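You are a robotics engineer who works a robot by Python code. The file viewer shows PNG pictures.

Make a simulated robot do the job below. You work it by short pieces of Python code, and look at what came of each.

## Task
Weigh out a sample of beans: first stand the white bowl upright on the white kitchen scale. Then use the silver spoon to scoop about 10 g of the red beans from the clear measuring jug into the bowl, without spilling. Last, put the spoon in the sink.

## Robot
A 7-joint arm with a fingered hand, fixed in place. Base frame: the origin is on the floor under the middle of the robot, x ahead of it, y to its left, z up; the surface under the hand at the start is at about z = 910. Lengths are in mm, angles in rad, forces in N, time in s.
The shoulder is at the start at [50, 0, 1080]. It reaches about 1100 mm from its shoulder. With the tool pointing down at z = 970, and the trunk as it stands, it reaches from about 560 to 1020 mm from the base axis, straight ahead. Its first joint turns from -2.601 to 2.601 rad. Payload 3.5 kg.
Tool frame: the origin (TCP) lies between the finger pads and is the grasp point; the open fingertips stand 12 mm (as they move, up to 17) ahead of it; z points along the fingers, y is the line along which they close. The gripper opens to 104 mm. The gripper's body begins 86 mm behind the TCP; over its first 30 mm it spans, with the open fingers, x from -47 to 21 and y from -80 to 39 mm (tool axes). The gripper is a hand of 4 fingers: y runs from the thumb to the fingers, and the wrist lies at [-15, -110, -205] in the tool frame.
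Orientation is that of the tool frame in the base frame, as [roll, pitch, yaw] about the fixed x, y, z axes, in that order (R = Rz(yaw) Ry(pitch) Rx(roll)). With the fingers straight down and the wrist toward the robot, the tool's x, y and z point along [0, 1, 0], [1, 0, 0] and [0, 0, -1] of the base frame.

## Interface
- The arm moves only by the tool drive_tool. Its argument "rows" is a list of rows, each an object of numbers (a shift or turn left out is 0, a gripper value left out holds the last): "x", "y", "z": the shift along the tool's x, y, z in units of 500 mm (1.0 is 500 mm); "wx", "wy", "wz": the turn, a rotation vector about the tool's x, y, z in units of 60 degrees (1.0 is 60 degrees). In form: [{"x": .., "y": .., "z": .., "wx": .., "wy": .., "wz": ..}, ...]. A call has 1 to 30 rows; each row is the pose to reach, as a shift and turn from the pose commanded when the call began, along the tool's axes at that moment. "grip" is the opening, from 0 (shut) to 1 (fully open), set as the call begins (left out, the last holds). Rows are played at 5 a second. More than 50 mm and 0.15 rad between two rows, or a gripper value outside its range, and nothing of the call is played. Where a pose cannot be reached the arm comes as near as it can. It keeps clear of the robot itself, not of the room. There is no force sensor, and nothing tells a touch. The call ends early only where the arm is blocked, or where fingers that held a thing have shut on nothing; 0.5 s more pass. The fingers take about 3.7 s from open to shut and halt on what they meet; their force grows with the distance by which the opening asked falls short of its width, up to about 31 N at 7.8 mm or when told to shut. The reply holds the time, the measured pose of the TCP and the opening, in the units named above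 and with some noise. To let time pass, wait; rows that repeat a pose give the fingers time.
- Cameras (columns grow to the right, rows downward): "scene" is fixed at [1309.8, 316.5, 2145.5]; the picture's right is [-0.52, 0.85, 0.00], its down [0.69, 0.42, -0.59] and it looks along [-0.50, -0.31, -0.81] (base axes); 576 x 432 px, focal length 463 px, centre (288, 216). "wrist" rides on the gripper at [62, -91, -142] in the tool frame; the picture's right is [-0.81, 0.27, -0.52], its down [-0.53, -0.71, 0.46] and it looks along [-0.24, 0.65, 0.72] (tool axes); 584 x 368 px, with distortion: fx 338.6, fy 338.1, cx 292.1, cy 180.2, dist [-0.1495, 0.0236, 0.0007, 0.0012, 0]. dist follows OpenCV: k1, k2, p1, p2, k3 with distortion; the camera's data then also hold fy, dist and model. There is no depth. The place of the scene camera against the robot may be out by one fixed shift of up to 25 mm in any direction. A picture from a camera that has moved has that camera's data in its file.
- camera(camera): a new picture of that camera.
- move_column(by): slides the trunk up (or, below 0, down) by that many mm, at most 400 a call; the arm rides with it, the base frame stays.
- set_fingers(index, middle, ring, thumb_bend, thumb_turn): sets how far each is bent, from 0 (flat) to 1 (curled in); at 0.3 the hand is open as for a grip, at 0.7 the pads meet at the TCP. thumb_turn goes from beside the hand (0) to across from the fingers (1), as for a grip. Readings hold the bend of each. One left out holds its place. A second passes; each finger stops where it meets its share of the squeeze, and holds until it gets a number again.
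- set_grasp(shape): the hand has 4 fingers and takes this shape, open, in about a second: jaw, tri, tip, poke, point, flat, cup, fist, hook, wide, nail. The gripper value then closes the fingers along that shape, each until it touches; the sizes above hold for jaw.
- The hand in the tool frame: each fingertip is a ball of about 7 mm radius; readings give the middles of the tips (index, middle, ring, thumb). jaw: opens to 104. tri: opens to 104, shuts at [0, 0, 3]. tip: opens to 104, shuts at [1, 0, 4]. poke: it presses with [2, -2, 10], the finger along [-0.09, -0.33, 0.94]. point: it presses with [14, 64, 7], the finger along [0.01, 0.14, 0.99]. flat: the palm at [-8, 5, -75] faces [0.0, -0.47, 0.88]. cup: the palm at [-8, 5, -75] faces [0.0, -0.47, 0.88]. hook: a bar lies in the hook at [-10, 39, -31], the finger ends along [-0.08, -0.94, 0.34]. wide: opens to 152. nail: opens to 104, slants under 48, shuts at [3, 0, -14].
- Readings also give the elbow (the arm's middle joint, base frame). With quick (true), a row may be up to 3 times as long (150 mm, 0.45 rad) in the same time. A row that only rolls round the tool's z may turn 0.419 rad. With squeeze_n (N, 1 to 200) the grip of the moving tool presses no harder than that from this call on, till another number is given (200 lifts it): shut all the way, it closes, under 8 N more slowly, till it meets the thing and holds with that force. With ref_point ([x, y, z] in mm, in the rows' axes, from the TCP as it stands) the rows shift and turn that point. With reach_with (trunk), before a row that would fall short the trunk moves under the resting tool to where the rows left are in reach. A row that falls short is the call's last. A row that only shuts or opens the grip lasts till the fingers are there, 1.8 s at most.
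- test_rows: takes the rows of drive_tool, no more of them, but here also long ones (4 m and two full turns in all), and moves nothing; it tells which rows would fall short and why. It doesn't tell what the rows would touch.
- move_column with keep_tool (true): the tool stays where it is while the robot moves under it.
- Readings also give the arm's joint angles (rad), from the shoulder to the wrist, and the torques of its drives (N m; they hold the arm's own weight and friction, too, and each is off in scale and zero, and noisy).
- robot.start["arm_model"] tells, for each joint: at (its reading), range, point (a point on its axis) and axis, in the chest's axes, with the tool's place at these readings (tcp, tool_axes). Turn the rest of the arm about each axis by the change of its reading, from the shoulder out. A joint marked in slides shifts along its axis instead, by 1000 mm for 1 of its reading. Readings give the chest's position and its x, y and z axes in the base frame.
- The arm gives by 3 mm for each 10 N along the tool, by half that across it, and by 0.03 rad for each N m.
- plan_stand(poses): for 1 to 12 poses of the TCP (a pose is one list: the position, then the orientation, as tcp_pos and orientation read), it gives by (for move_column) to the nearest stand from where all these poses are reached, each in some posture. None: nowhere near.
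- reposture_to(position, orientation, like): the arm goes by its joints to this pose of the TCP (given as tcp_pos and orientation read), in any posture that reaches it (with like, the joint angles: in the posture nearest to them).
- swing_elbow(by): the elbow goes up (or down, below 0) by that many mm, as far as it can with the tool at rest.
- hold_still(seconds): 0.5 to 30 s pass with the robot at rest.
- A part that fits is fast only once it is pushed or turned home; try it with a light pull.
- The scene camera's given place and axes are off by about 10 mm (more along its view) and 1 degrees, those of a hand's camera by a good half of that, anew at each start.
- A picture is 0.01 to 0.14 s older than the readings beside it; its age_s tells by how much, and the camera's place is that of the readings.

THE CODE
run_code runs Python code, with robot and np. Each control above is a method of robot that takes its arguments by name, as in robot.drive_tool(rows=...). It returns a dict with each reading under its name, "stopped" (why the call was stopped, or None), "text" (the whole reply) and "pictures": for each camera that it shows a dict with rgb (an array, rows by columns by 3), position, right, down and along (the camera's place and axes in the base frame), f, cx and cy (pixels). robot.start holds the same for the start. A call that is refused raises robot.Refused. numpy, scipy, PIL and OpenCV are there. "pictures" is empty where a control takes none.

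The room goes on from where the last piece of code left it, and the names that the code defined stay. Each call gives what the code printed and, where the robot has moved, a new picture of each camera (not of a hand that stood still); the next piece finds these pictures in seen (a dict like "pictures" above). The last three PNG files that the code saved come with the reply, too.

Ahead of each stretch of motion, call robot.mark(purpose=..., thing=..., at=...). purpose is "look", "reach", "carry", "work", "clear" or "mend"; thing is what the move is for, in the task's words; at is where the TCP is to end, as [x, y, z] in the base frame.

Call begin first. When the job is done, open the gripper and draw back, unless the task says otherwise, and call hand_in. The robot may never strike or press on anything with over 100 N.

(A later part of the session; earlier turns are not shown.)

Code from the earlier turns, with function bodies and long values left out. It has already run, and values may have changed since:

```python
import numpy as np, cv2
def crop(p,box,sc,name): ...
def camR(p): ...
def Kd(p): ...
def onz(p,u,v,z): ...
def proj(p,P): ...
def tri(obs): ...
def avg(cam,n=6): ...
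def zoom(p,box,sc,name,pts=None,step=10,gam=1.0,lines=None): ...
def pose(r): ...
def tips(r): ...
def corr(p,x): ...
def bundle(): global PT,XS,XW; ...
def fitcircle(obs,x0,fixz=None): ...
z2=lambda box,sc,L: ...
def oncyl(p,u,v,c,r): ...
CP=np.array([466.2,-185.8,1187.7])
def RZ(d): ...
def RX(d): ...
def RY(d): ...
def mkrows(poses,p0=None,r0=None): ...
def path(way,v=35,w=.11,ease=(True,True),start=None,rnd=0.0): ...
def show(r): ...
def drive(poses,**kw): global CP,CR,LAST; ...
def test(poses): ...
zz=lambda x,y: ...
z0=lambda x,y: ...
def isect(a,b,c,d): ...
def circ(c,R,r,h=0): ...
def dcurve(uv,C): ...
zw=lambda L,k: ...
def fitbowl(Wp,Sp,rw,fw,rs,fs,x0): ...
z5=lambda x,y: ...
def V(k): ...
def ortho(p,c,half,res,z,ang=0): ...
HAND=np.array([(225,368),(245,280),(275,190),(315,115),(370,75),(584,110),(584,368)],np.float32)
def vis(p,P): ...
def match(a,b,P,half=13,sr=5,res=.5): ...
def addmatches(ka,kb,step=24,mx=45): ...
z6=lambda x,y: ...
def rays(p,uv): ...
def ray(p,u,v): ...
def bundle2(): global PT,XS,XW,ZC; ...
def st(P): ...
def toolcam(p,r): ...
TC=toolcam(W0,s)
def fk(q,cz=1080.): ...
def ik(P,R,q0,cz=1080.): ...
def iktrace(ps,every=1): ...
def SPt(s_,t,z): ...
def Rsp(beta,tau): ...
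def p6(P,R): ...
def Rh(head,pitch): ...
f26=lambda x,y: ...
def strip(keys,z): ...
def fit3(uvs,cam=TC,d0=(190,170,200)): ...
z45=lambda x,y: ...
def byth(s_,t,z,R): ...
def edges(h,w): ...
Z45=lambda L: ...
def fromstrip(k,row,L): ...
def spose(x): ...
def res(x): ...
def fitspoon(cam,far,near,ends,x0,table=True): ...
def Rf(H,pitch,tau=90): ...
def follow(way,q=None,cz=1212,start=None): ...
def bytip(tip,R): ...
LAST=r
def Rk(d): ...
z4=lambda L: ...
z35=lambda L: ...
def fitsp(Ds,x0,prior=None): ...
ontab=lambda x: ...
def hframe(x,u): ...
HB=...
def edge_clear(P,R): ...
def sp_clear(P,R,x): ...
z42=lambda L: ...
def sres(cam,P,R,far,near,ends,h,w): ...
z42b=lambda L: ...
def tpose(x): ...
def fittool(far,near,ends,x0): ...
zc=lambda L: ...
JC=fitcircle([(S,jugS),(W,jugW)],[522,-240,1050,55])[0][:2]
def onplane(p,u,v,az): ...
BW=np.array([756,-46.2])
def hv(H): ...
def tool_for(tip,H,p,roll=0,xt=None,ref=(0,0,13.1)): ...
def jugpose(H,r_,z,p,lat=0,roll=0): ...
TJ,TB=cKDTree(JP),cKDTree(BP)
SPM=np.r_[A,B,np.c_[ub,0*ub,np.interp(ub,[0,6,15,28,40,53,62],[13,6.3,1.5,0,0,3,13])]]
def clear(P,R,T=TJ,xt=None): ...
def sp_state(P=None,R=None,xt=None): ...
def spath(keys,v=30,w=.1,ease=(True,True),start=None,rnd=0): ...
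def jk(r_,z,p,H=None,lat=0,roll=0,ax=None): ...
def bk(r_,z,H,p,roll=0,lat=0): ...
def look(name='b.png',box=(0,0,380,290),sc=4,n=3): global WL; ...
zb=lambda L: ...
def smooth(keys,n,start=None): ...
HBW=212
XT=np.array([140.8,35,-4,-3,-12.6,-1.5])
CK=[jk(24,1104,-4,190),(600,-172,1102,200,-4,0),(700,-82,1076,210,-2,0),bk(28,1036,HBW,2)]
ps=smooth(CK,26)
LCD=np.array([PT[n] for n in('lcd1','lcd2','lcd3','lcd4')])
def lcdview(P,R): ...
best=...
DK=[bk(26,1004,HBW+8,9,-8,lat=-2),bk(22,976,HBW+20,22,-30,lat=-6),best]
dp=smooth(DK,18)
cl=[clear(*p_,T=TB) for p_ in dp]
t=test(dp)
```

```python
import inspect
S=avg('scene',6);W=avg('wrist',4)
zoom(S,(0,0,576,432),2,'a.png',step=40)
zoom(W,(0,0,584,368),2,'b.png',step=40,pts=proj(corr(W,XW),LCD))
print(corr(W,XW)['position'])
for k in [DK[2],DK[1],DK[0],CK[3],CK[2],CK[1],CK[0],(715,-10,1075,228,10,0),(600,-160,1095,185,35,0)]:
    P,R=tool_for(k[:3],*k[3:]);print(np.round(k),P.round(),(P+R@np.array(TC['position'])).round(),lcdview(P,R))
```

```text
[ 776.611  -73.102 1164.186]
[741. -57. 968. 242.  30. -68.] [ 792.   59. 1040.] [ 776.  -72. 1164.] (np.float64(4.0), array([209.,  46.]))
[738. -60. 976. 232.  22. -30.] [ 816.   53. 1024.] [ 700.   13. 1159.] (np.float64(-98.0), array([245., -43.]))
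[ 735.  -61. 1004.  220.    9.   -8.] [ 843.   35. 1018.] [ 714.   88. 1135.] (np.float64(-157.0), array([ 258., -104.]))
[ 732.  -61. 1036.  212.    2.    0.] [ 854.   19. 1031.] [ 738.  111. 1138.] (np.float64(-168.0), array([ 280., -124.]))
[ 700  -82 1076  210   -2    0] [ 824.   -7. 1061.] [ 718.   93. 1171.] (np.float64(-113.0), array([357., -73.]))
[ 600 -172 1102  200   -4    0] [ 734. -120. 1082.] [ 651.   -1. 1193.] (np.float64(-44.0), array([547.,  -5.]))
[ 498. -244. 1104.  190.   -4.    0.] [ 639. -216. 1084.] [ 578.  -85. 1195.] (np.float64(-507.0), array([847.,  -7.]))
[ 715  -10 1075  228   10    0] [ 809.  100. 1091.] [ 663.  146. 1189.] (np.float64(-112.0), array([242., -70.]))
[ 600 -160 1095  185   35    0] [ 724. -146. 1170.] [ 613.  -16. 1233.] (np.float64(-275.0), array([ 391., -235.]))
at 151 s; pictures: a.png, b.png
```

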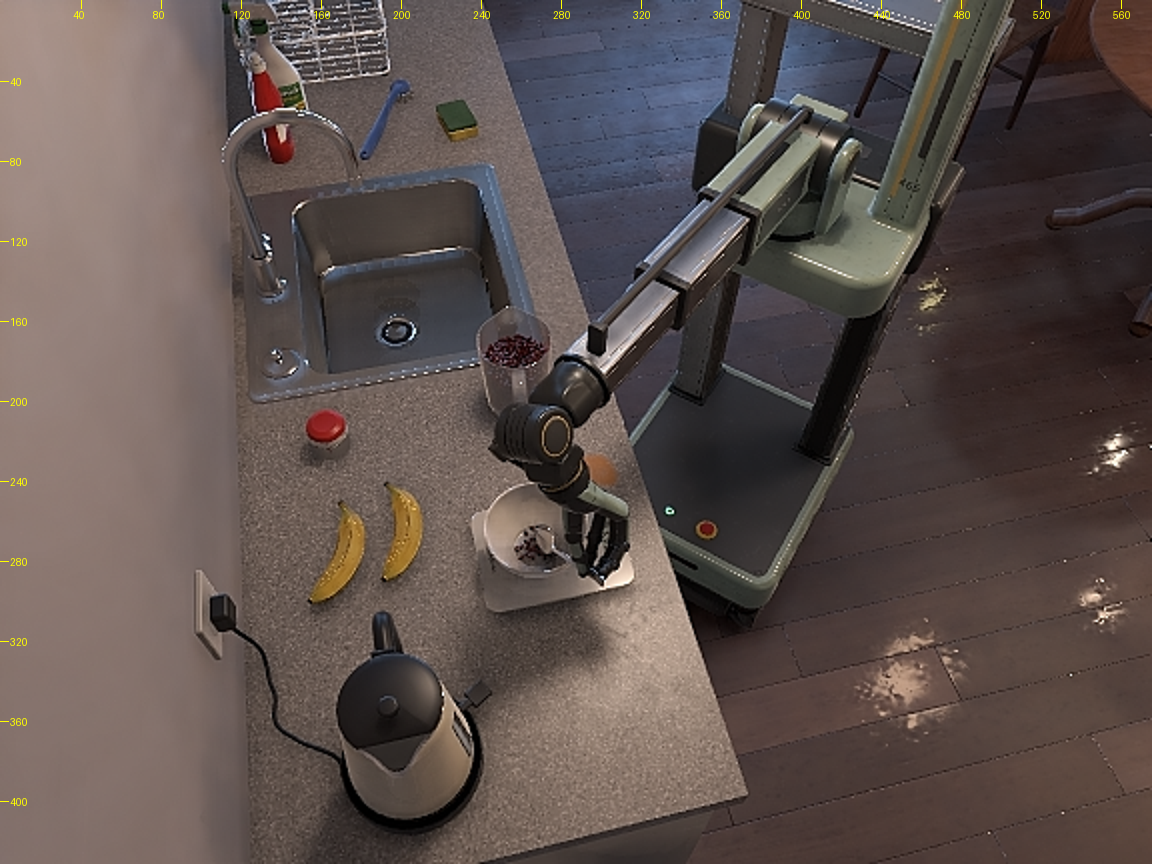

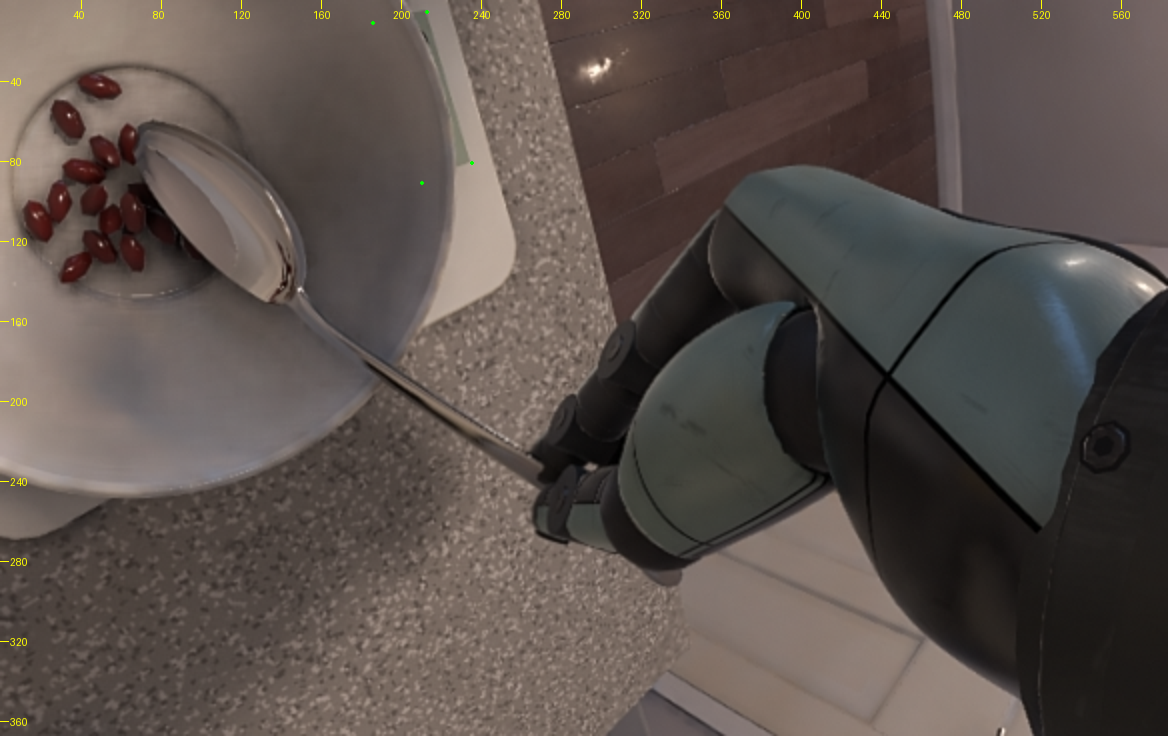

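```python
def occl(P,R):
    c=P+R@np.array(TC['position']);f=(997.5-LCD[:,2])/(c[2]-LCD[:,2]);Q=LCD+f[:,None]*(c-LCD)
    return round(float(np.min(np.linalg.norm(Q[:,:2]-BW,axis=1))-76.5),1),c.round(),round(float(np.linalg.norm(c-LCD.mean(0))))
for k in [(680,-70,1030,230,22,-50),(660,-80,1035,225,20,-45),(670,-80,1030,225,15,-45),(690,-70,1025,228,15,-42),(680,-75,1030,220,12,-38),(650,-100,1040,215,15,-38)]:
    P,R=tool_for(k[:3],*k[3:]);print(np.round(k),P.round(),lcdview(P,R),occl(P,R))
zoom(robot.start['pictures']['scene'],(200,140,360,320),5,'a.png',step=20)
zoom(S,(200,140,360,320),5,'b.png',step=20)
```

```text
[ 680  -70 1030  230   22  -50] [ 760.   40. 1081.] (np.float64(43.0), array([215.,  79.])) (8.7, array([ 685.,  -38., 1227.]), 305)
[ 660  -80 1035  225   20  -45] [ 751.   24. 1080.] (47.0, array([237.,  86.])) (12.8, array([ 663.,  -33., 1229.]), 307)
[ 670  -80 1030  225   15  -45] [ 763.   26. 1063.] (38.0, array([247.,  82.])) (11.8, array([ 685.,  -21., 1220.]), 295)
[ 690  -70 1025  228   15  -42] [ 778.   41. 1058.] (np.float64(19.0), array([242.,  57.])) (13.5, array([ 695.,   -4., 1214.]), 287)
[ 680  -75 1030  220   12  -38] [ 784.   23. 1055.] (np.float64(12.0), array([258.,  49.])) (15.4, array([ 695.,    6., 1212.]), 284)
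[ 650 -100 1040  215   15  -38] [ 761.  -12. 1072.] (21.0, array([285.,  65.])) (13.6, array([ 664.,  -27., 1226.]), 302)
at 151 s; pictures: a.png, b.png
```

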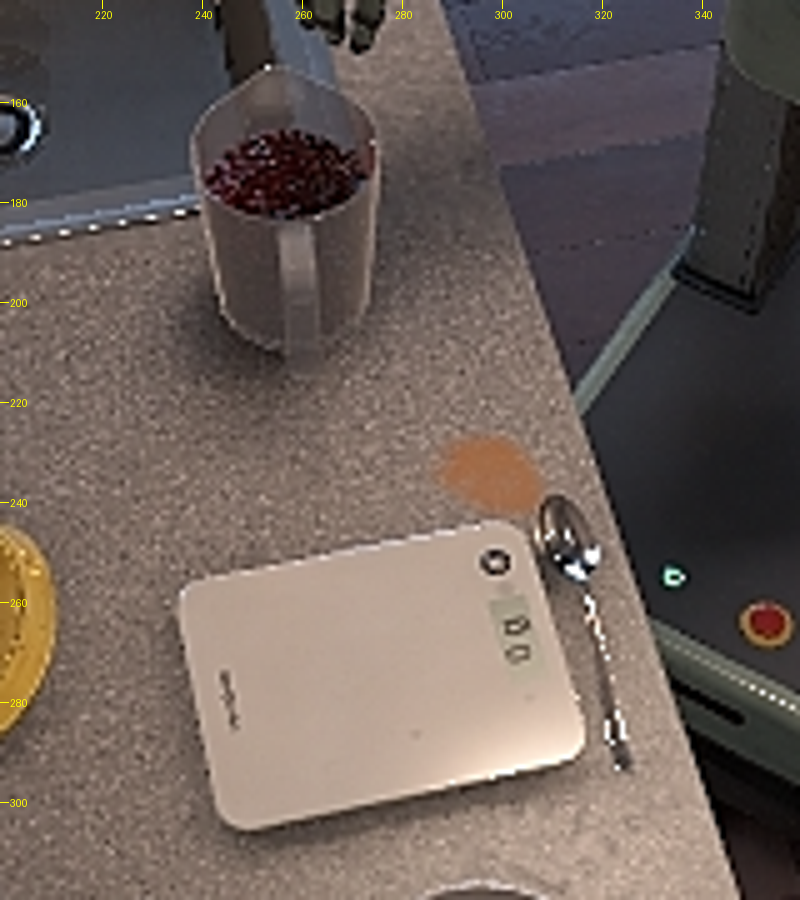

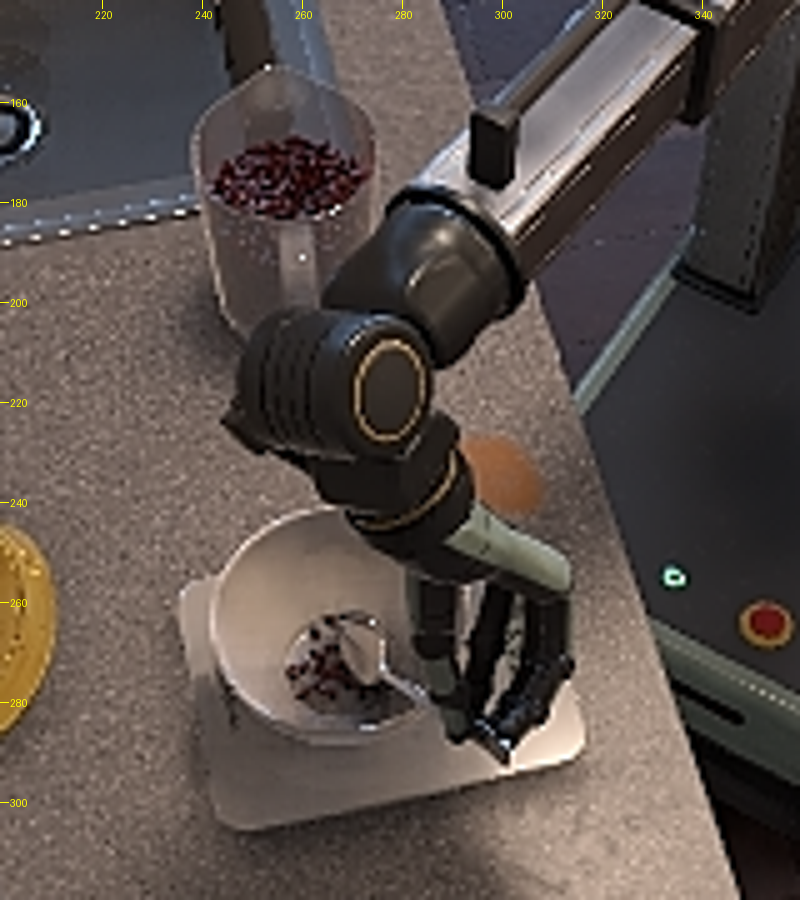

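```python
OK_=[(737,-58,1008,238,26,-62),(714,-64,1034,232,20,-54),(670,-80,1042,225,16,-46)]
ps=smooth(OK_,12)
print([clear(P,R,T=TB) for P,R in ps]);print(lcdview(*ps[-1]),occl(*ps[-1]));iktrace(ps,3);test(ps)
```

```text
[(18.4, 41.6), (26.6, 47.3), (38.7, 55.8), (46.6, 62.8), (49.6, 66.4), (48.3, 67.7), (45.5, 66.9), (42.1, 64.1), (39.2, 60.8), (38.1, 58.0), (37.4, 56.5), (37.3, 56.2)]
(44.0, array([242.,  83.])) (11.3, array([ 684.,  -25., 1234.]), 309)
0 [ 792.   59. 1042.] [ 0.045  1.63   0.163  0.163  0.503 -1.699 -2.942] [ 773.  -33. 1256.]
3 [ 798.   58. 1070.] [ 0.011  1.681  0.157  0.157  0.401 -1.641 -2.813] [ 761.   -8. 1291.]
6 [ 792.   51. 1081.] [-0.036  1.706  0.148  0.148  0.236 -1.574 -2.653] [ 739.   24. 1307.]
9 [ 770.   32. 1079.] [-0.065  1.708  0.131  0.131  0.078 -1.511 -2.505] [ 705.   43. 1303.]
11 [ 763.   26. 1078.] [-0.068  1.706  0.127  0.127  0.048 -1.498 -2.475] [ 696.   44. 1301.]
every row is in reach
fingertips at the last pose, as now bent (base frame): [[761.0, 23.0, 1072.0], [770.0, 37.0, 1075.0], [777.0, 50.0, 1083.0], [770.0, 23.0, 1082.0]]
at 154 s; pictures: scene, wrist
```

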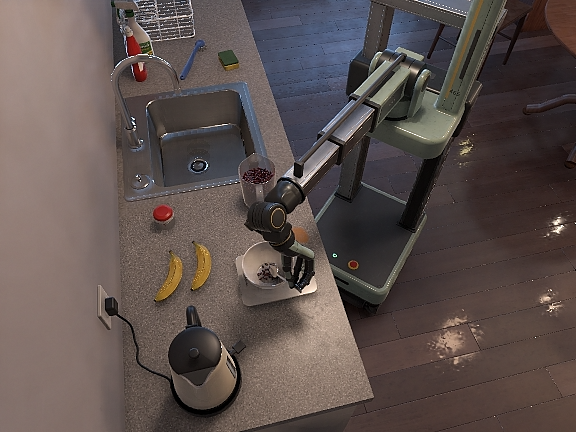

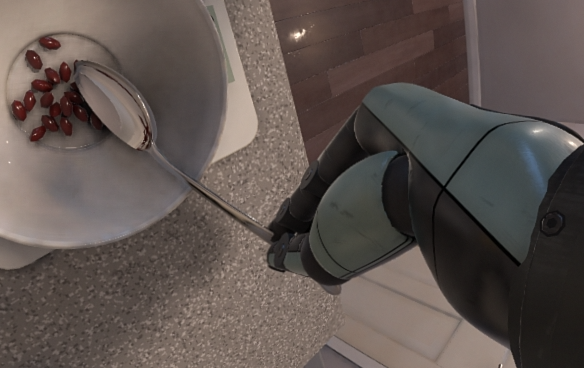

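```python
robot.mark(purpose="carry",thing="silver spoon",at=[float(x) for x in ps[-1][0].round()])
r=drive(ps)
W=avg('wrist',5)
zoom(W,(0,0,380,250),3.5,'b.png',step=20)
zoom(W,(200,30,290,130),9,'a.png',step=20)
```

```text
t 157.5 stopped None tcp [ 765.6   26.6 1076.2] err [ 2.6  0.7 -1.7] [ 0.07  0.03 -0.05] grip 0.0 
 tips [[5.4, 3.5, 3.8], [-11.0, 3.9, 2.8], [-27.3, 1.3, -1.0], [-0.9, -8.6, 2.1]] bend [0.67, 0.71, 0.72, 0.7, 1.0] 
 q [-0.068, 1.705, 0.127, 0.127, 0.047, -1.496, -2.475] tau [-0.64, 20.26, 4.27, 3.97, -0.05, -0.13, 0.1] chest [0.2, 0.5, 1212.5]
at 160 s; pictures: scene, wrist, b.png, a.png
```

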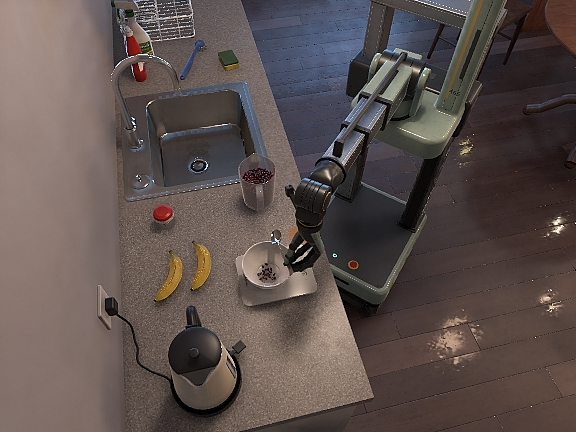

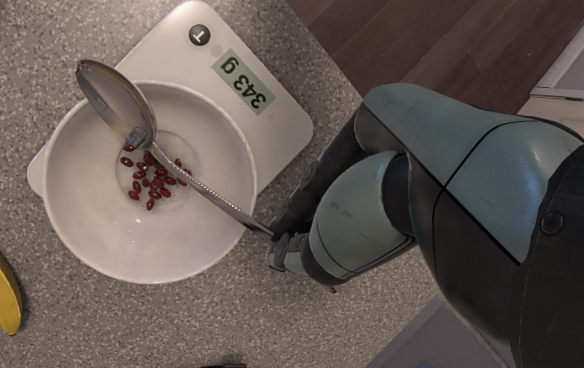

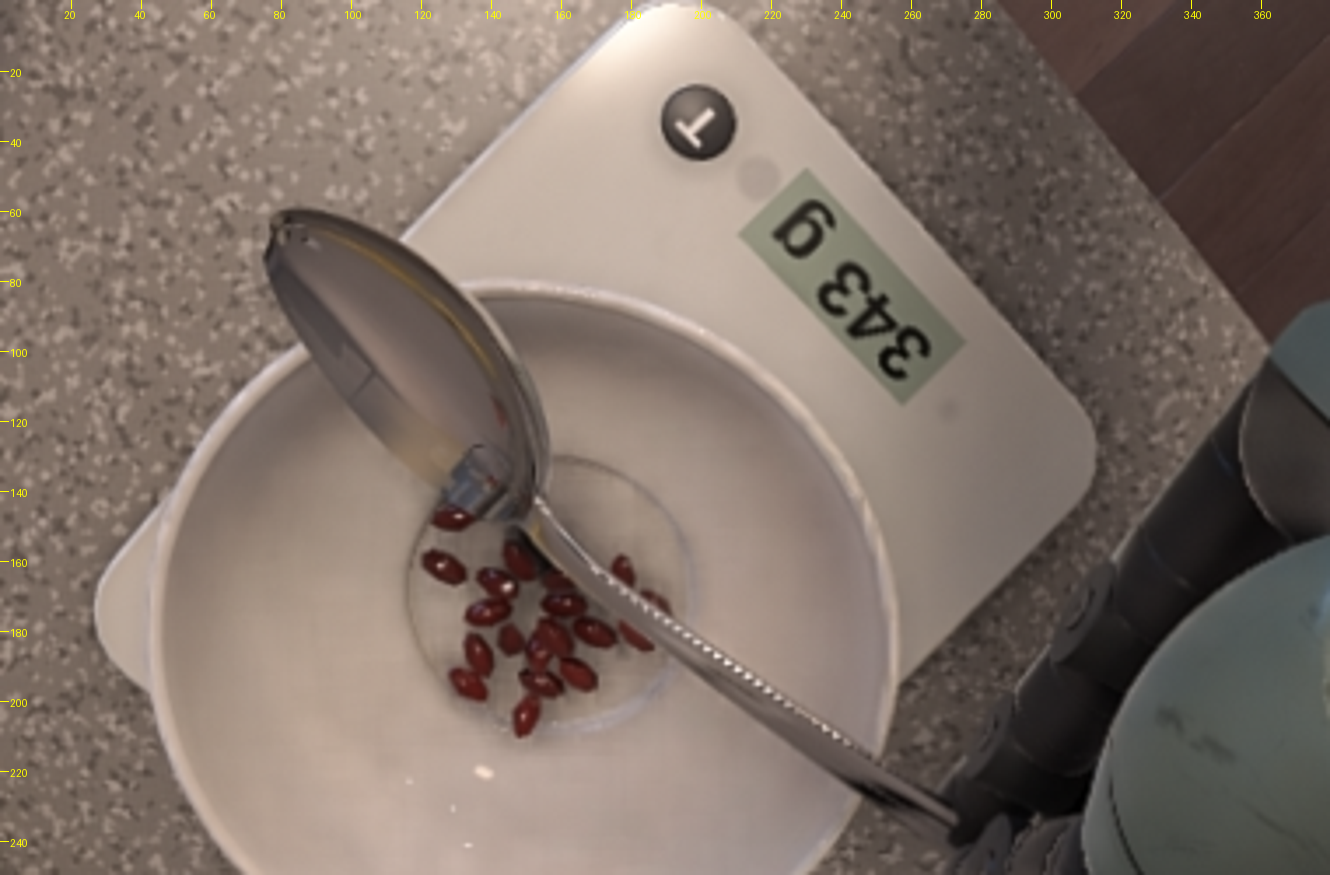

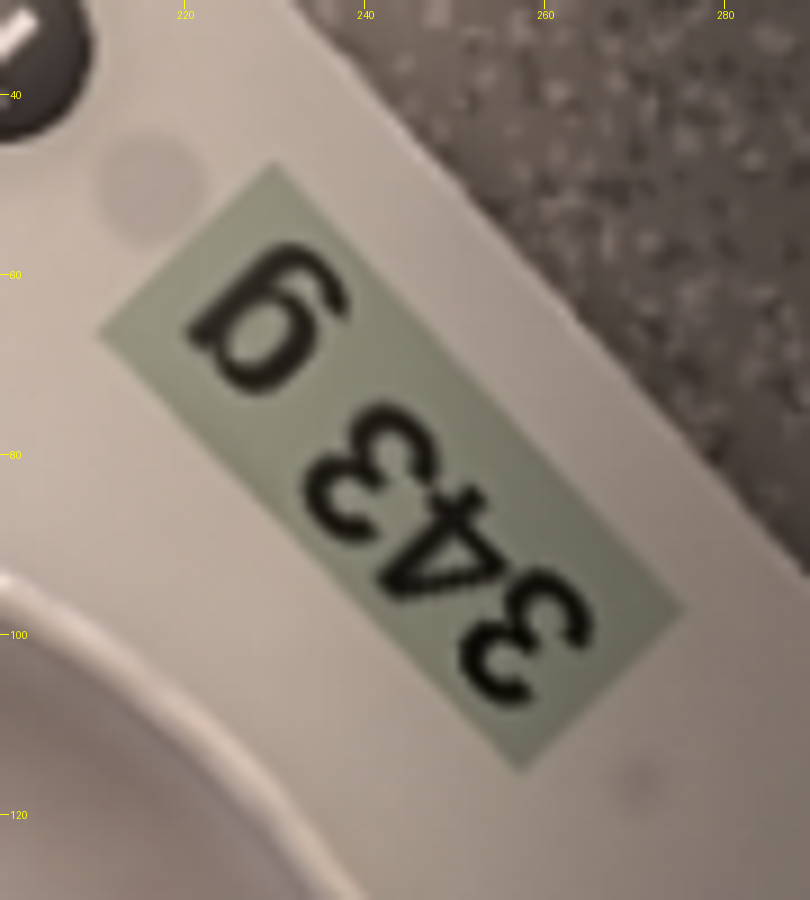

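```python
S=avg('scene',8);Sc=dict(V('S0'));Sc['rgb']=S['rgb']
zoom(S,(100,40,300,220),6,'a.png',step=10,gam=.75)
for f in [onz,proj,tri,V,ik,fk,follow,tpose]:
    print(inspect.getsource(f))
print(robot.start['arm_model'])
print(HB.shape,HB[:,:3].min(0),HB[:,:3].max(0))
print(robot.start['tcp_pos'],robot.start['orientation'])
zoom(robot.start['pictures']['wrist'],(0,0,584,368),2,'b.png',step=40)
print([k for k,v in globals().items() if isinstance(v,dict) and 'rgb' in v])
```

```text
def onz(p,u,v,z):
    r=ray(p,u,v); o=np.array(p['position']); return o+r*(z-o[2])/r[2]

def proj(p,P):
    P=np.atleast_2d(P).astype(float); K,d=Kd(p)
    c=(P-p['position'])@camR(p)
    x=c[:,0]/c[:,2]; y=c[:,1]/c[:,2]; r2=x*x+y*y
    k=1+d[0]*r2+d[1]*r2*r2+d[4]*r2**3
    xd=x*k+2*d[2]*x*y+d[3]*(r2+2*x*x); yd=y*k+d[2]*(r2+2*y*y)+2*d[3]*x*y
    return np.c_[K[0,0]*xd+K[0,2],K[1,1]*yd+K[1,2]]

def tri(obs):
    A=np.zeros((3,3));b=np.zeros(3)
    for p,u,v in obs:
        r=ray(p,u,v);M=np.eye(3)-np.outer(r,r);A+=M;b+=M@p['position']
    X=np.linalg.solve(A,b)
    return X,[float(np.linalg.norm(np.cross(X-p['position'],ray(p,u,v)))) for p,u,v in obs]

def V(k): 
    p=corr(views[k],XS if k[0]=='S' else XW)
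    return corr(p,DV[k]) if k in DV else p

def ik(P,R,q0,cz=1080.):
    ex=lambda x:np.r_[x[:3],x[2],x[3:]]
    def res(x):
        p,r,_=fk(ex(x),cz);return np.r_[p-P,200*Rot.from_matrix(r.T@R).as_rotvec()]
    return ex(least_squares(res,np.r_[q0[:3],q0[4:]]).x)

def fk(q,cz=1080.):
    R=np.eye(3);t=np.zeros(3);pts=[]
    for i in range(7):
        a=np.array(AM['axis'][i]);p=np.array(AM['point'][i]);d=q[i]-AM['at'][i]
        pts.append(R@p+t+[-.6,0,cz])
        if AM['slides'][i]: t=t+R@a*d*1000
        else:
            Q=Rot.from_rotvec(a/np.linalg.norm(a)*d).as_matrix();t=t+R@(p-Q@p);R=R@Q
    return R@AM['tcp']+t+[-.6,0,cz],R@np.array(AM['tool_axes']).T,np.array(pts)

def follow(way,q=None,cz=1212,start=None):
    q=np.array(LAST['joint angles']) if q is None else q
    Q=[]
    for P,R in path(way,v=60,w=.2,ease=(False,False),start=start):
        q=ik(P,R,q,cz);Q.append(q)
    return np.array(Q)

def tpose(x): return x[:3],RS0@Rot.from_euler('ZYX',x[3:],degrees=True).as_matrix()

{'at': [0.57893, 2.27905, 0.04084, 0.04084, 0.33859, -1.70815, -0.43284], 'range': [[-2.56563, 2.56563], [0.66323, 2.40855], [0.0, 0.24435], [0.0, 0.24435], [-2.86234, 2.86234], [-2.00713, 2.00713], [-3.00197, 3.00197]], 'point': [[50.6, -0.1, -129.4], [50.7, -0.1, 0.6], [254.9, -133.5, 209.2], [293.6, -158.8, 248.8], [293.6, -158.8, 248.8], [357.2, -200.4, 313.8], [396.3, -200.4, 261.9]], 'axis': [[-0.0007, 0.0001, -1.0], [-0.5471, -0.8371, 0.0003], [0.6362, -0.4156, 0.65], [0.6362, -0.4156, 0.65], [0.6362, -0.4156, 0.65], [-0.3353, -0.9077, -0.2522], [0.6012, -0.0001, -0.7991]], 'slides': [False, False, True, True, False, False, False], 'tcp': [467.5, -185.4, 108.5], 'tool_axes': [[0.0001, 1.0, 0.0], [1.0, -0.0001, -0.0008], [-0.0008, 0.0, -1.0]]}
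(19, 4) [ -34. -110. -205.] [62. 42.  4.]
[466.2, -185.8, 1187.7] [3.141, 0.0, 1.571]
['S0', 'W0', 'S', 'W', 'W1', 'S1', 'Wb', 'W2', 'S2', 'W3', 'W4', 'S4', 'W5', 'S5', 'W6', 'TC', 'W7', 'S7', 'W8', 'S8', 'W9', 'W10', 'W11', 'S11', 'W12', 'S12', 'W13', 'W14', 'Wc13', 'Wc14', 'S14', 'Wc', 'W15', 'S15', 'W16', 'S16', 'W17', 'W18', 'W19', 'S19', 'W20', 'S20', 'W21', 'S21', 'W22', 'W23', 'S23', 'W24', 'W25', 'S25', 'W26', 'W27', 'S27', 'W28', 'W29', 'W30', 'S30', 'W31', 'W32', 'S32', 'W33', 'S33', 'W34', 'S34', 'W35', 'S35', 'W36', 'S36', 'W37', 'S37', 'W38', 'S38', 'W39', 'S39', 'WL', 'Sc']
at 166 s; pictures: a.png, b.png
```

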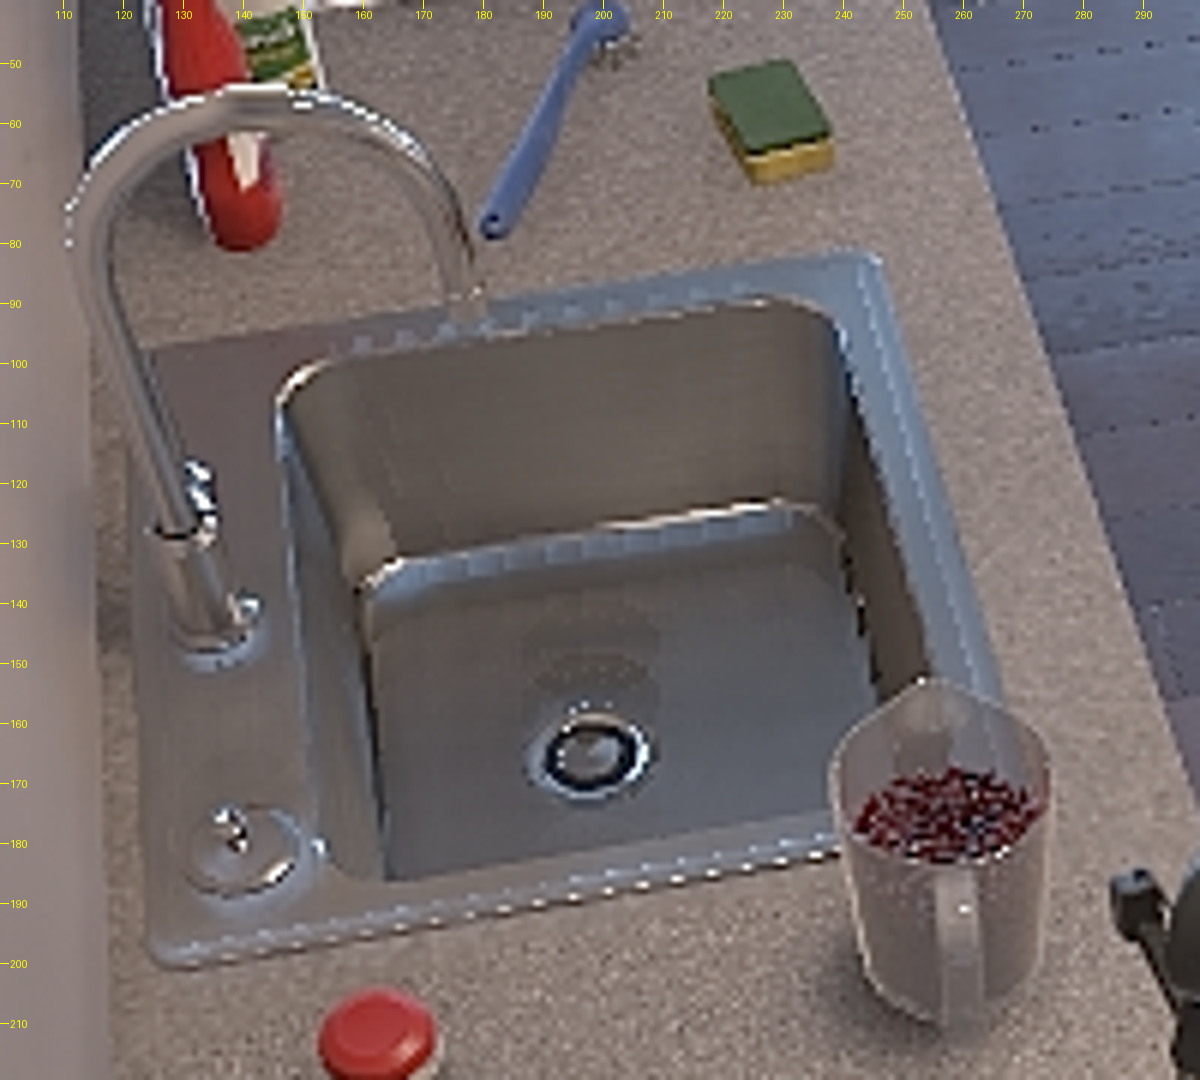

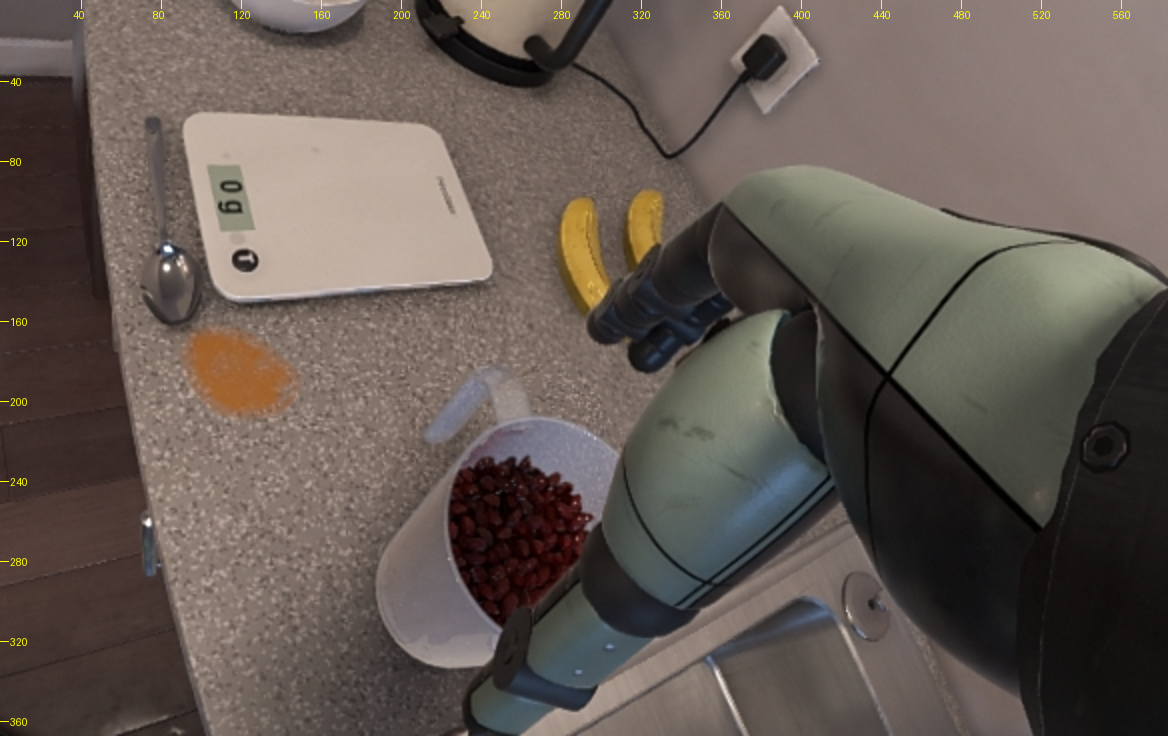

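```python
ea=hv(224.87);eb=hv(314.87)
def cc(P): P=np.array(P,float);return np.stack([P@ea,P@eb,P[...,2]],-1)
def cw(a,b,z): return a*ea+b*eb+np.array([0,0,z])
px=lambda x,y:(100+x/6-.5,40+y/6-.5)
for n,(x,y) in dict(far1=(400,352),far2=(740,299),back1=(283,480),back2=(313,800),near1=(400,880),near2=(800,815),front1=(855,380),front2=(925,640),tapbase=(215,635),plug=(240,865),o1=(878,250),o2=(160,968)).items():
    print(n,cc(onz(Sc,*px(x,y),913)).round())
for z in (780,760,740,720,700):
    print(z,[ (n,cc(onz(Sc,*px(x,y),z)).round()[:2]) for n,(x,y) in dict(drain=(592,757),farfil=(600,532),farfloor=(600,560),backfil=(376,740),frontfil=(860,610)).items()])
# tap in plane a=const
a0=cc(onz(Sc,*px(215,635),913))[0]
def ona(p,u,v,a): r=ray(p,u,v);o=np.array(p['position']);return o+r*(a-o@ea)/(r@ea)
TAP=np.array([ona(Sc,*px(x,y),a0) for x,y in [(215,635),(180,530),(110,350),(88,250),(115,165),(180,118),(270,104),(360,125),(425,185),(455,255),(470,320)]])
print(cc(TAP).round(),TAP[-1])
print('shoulder',cc([50,0,1212]),'jug',cc(np.r_[JC,1054]),'bowl',cc(np.r_[BW,997]),'tcp',cc(CP));print(HB)
```

```text
far1 [371. 798. 913.]
far2 [375. 570. 913.]
back1 [263. 880. 913.]
back2 [-12. 878. 913.]
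near1 [-84. 834. 913.]
near2 [-86. 605. 913.]
front1 [278. 509. 913.]
front2 [ 36. 509. 913.]
tapbase [134. 928. 913.]
plug [-52. 922. 913.]
o1 [406. 470. 913.]
o2 [-118.  969.  913.]
780 [('drain', array([109., 722.])), ('farfil', array([316., 691.])), ('farfloor', array([288., 694.])), ('backfil', array([155., 857.])), ('frontfil', array([202., 528.]))]
760 [('drain', array([127., 722.])), ('farfil', array([337., 691.])), ('farfloor', array([310., 695.])), ('backfil', array([174., 860.])), ('frontfil', array([222., 526.]))]
740 [('drain', array([146., 723.])), ('farfil', array([359., 692.])), ('farfloor', array([331., 695.])), ('backfil', array([193., 863.])), ('frontfil', array([242., 524.]))]
720 [('drain', array([164., 724.])), ('farfil', array([381., 692.])), ('farfloor', array([352., 695.])), ('backfil', array([212., 865.])), ('frontfil', array([262., 522.]))]
700 [('drain', array([183., 724.])), ('farfil', array([402., 692.])), ('farfloor', array([373., 696.])), ('backfil', array([231., 868.])), ('frontfil', array([281., 520.]))]
[[ 134.  928.  913.]
 [ 134.  926.  999.]
 [ 134.  929. 1132.]
 [ 134.  922. 1197.]
 [ 134.  894. 1245.]
 [ 134.  856. 1268.]
 [ 134.  811. 1269.]
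 [ 134.  770. 1250.]
 [ 134.  744. 1209.]
 [ 134.  737. 1162.]
 [ 134.  737. 1118.]] [ 424.719 -617.218 1118.132]
shoulder [ -35.435   35.275 1212.   ] jug [-200.628  538.041 1054.   ] bowl [-503.19   566.101  997.   ] tcp [-558.997  519.896 1077.861]
[[   6.   20.    4.    7.]
 [   8.   31.  -10.    8.]
 [  10.   40.  -34.    9.]
 [  11.   33.  -72.   13.]
 [ -11.   20.    4.    7.]
 [ -11.   42.  -34.   10.]
 [ -27.   20.    0.    7.]
 [ -30.   40.  -34.    9.]
 [ -34.   30.  -74.   13.]
 [   0.  -20.    3.    8.]
 [   1.  -31.  -20.   10.]
 [   3.  -34.  -49.   11.]
 [   3.  -12.  -88.   22.]
 [   0.    5.  -95.   22.]
 [ -28.    5.  -97.   20.]
 [ -15.  -35. -110.   30.]
 [ -15.  -65. -146.   36.]
 [ -15. -110. -205.   58.]
 [  62.  -91. -142.   22.]]
at 166 s; pictures: none, as the robot has not moved
```

```python
from scipy.spatial import cKDTree
ZF=742.
def sinkcloud(zf):
    pts=[]
    for z in np.arange(zf,914,4):
        for a in np.arange(-85,374,4): pts+= [cw(a,512,z),cw(a,876,z)]
        for b in np.arange(509,880,4): pts+= [cw(-82,b,z),cw(370,b,z)]
    for a in np.arange(-700,500,8):
        for b in np.arange(377,1000,8):
            if not(-85<a<373 and 509<b<879): pts.append(cw(a,b,914))
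    return cKDTree(pts)
TS=sinkcloud(ZF)
tp=np.array([np.interp(np.linspace(0,10,200),np.arange(11),TAP[:,k]) for k in range(3)]).T
TT=cKDTree(np.r_[tp,tp+10*ea-[0,0,9]])
def body(P,R,cz=1212):
    H=np.c_[P+HB[:,:3]@R.T,HB[:,3]];w=P+R@[-15,-110,-205];s=np.array([50,0,cz])
    return np.r_[H,np.c_[w+np.linspace(0,.8,25)[:,None]*(s-w),np.r_[65,np.full(24,55)]]]
def spts(P,R): Pt,Rt=tpose(XT);return P+(Pt+SPM@Rt.T)@R.T
def allclear(P,R,cz=1212):
    Bd=body(P,R,cz);Q=spts(P,R);o=[]
    for T,m in((TB,1),(TJ,1),(TT,13),(TS,0)): o+=[(int(T.query(Q)[0].min()-m),int((T.query(Bd[:,:3])[0]-Bd[:,3]).min()-m))]
    return o
def sk(a,b,z,H,p,roll): return np.r_[cw(a,b,z),H,p,roll]
for k in [sk(135,570,760,183,8,-55),sk(135,570,760,183,10,-50),sk(140,572,760,186,10,-58),sk(135,570,900,183,10,-52)]:
    P,R=tool_for(k[:3],*k[3:]);Bd=body(P,R)
    tp_=P+np.array(tips(LAST))@R.T
    print(cc(P).round(),cc(P+R@[-15,-110,-205]).round(),allclear(P,R),'spoon low',spts(P,R)[:,2].min().round(),'tips',tp_[:,2].round()-7,'Rz',R[2].round(2),follow([(P,R)])[-1])
```

```text
[ 21. 659. 777.] [   8.  638. 1009.] [(478, 376), (255, 73), (295, 116), (55, 30)] spoon low 747.0 tips [-170. -181. -194. -179.] Rz [-0.06 -0.56 -0.82] [ 0.859  1.247  0.119  0.119  0.078 -1.263 -2.721]
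[ 22. 659. 782.] [   1.  618. 1010.] [(477, 367), (251, 68), (292, 131), (55, 28)] spoon low 749.0 tips [-120. -131. -146. -128.] Rz [-0.08 -0.64 -0.77] [ 0.85   1.238  0.109  0.109  0.052 -1.163 -2.695]
[ 22. 654. 783.] [  24.  637. 1015.] [(474, 391), (247, 86), (297, 103), (57, 36)] spoon low 748.0 tips [-219. -230. -244. -229.] Rz [-0.1  -0.53 -0.84] [ 0.886  1.256  0.118  0.118  0.135 -1.305 -2.822]
[ 22. 659. 922.] [   6.  623. 1152.] [(438, 380), (188, 111), (218, 93), (55, 45)] spoon low 889.0 tips [ -6. -18. -32. -15.] Rz [-0.08 -0.61 -0.79] [ 0.859  1.469  0.096  0.096  0.071 -1.422 -2.698]
at 166 s; pictures: none, as the robot has not moved
```

```python
print(cc(sp_state()[:3]).round(),sp_state().round())
SK=[sk(-300,560,1098,217,12,-48),sk(-130,582,1104,204,10,-50),sk(30,578,1076,192,8,-52),sk(122,568,1000,185,6,-54),sk(142,568,890,183,5,-55)]
ps=smooth(SK,26)
for i,(P,R) in enumerate(ps): print(i,cc(P).round(),allclear(P,R),np.linalg.norm(P-(ps[i-1][0] if i else CP)).round())
iktrace(ps,4);test(ps)
```

```text
[-418.  529. 1042.] [ 670.  -80. 1042.  225.   16.  -46.]
0 [-558.  520. 1078.] [(38, 56), (117, 235), (581, 579), (121, 139)] 1.0
1 [-553.  523. 1081.] [(41, 59), (113, 235), (575, 577), (124, 142)] 6.0
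2 [-543.  528. 1088.] [(49, 67), (103, 228), (563, 573), (131, 149)] 13.0
3 [-526.  535. 1097.] [(61, 77), (89, 214), (544, 566), (142, 158)] 20.0
4 [-504.  546. 1108.] [(80, 91), (74, 195), (519, 555), (155, 170)] 27.0
5 [-475.  558. 1119.] [(104, 101), (62, 172), (489, 534), (167, 181)] 33.0
6 [-441.  571. 1124.] [(121, 103), (48, 144), (454, 502), (174, 186)] 37.0
7 [-404.  584. 1125.] [(124, 106), (43, 116), (418, 467), (176, 187)] 39.0
8 [-367.  597. 1126.] [(133, 116), (38, 92), (382, 431), (177, 188)] 39.0
9 [-330.  608. 1126.] [(148, 132), (38, 71), (347, 396), (178, 188)] 39.0
10 [-292.  618. 1126.] [(171, 155), (40, 64), (314, 361), (179, 188)] 39.0
11 [-254.  627. 1125.] [(199, 180), (47, 53), (281, 326), (178, 187)] 39.0
12 [-216.  634. 1121.] [(229, 206), (57, 47), (250, 291), (175, 184)] 39.0
13 [-178.  640. 1115.] [(259, 233), (74, 43), (222, 257), (171, 177)] 39.0
14 [-140.  644. 1106.] [(290, 261), (83, 44), (199, 224), (171, 169)] 39.0
15 [-103.  648. 1095.] [(321, 290), (95, 45), (179, 192), (175, 158)] 39.0
16 [ -67.  650. 1080.] [(352, 318), (112, 54), (166, 163), (160, 144)] 39.0
17 [ -35.  651. 1059.] [(379, 340), (131, 68), (156, 137), (142, 129)] 39.0
18 [  -7.  652. 1032.] [(404, 359), (153, 78), (155, 117), (119, 111)] 39.0
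19 [ 10. 654. 999.] [(419, 369), (170, 91), (165, 103), (92, 91)] 37.0
20 [ 19. 656. 967.] [(430, 376), (181, 103), (182, 92), (70, 71)] 33.0
21 [ 25. 657. 941.] [(437, 381), (187, 112), (200, 85), (58, 57)] 27.0
22 [ 27. 657. 920.] [(443, 384), (192, 111), (215, 82), (54, 50)] 20.0
23 [ 28. 657. 907.] [(446, 386), (196, 105), (226, 81), (53, 48)] 13.0
24 [ 28. 657. 901.] [(447, 387), (197, 102), (231, 81), (53, 46)] 6.0
25 [ 28. 657. 900.] [(447, 387), (198, 101), (232, 81), (53, 46)] 1.0
0 [ 763.   25. 1078.] [-0.067  1.707  0.126  0.126  0.047 -1.5   -2.475] [ 696.   43. 1301.]
4 [ 742.  -31. 1108.] [ 0.009  1.759  0.123  0.123  0.037 -1.594 -2.491] [ 685.   -6. 1334.]
8 [ 681. -164. 1126.] [ 0.216  1.799  0.111  0.111  0.035 -1.692 -2.53 ] [ 643. -130. 1354.]
12 [ 601. -297. 1121.] [ 0.459  1.801  0.102  0.102  0.041 -1.735 -2.582] [ 577. -260. 1351.]
16 [ 506. -413. 1080.] [ 0.702  1.737  0.098  0.098  0.041 -1.72  -2.65 ] [ 498. -379. 1311.]
20 [ 449. -478.  967.] [ 0.842  1.549  0.103  0.103  0.034 -1.584 -2.69 ] [ 453. -452. 1199.]
24 [ 444. -485.  901.] [ 0.855  1.441  0.108  0.108  0.033 -1.488 -2.694] [ 451. -461. 1133.]
25 [ 444. -485.  900.] [ 0.855  1.439  0.108  0.108  0.033 -1.486 -2.694] [ 451. -461. 1132.]
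every row is in reach
fingertips at the last pose, as now bent (base frame): [[439.0, -485.0, 895.0], [455.0, -480.0, 896.0], [471.0, -477.0, 900.0], [448.0, -492.0, 902.0]]
at 169 s; pictures: scene, wrist
```

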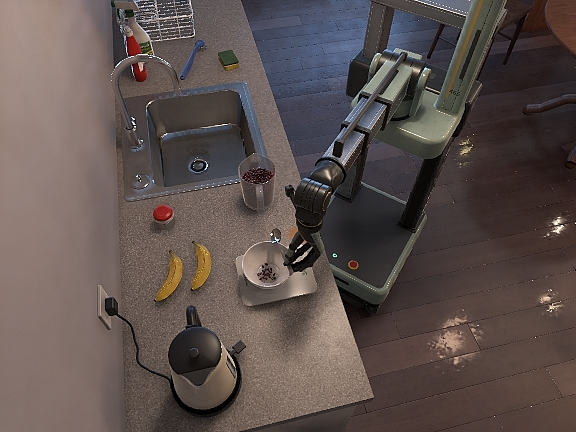

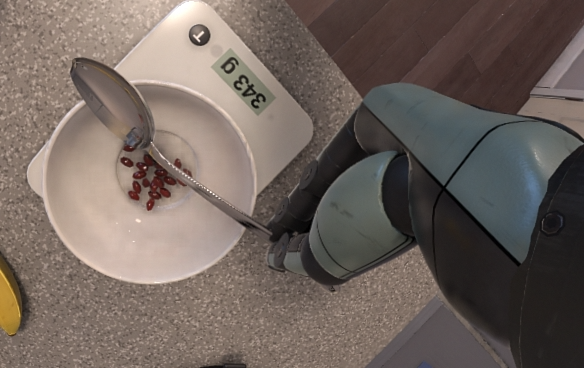

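```python
robot.mark(purpose="carry",thing="silver spoon",at=[444.,-485.,765.])
r=drive(ps)
W=avg('wrist',4);S=avg('scene',4);Wc=corr(W,XW)
zoom(W,(0,0,584,368),2.2,'b.png',step=20,gam=.75,pts=proj(Wc,[onz(Sc,*px(592,757),z) for z in (720,742,764)]))
zoom(S,(100,40,320,240),5,'a.png',step=10,gam=.75)
```

```text
t 175.4 stopped None tcp [ 444.8 -483.7  901.2] err [0.7 1.7 1.3] [ 0.31 -0.1   0.2 ] grip 0.0 
 tips [[5.6, 4.6, 4.8], [-11.3, 4.2, 3.7], [-26.6, 0.6, -1.3], [0.7, -7.6, 2.8]] bend [0.67, 0.71, 0.72, 0.7, 1.0] 
 q [0.85, 1.442, 0.108, 0.108, 0.033, -1.485, -2.69] tau [-1.09, 18.03, -5.42, -3.18, -0.02, -0.37, 0.02] chest [-0.8, -1.2, 1212.8]
at 180 s; pictures: scene, wrist, b.png, a.png
```

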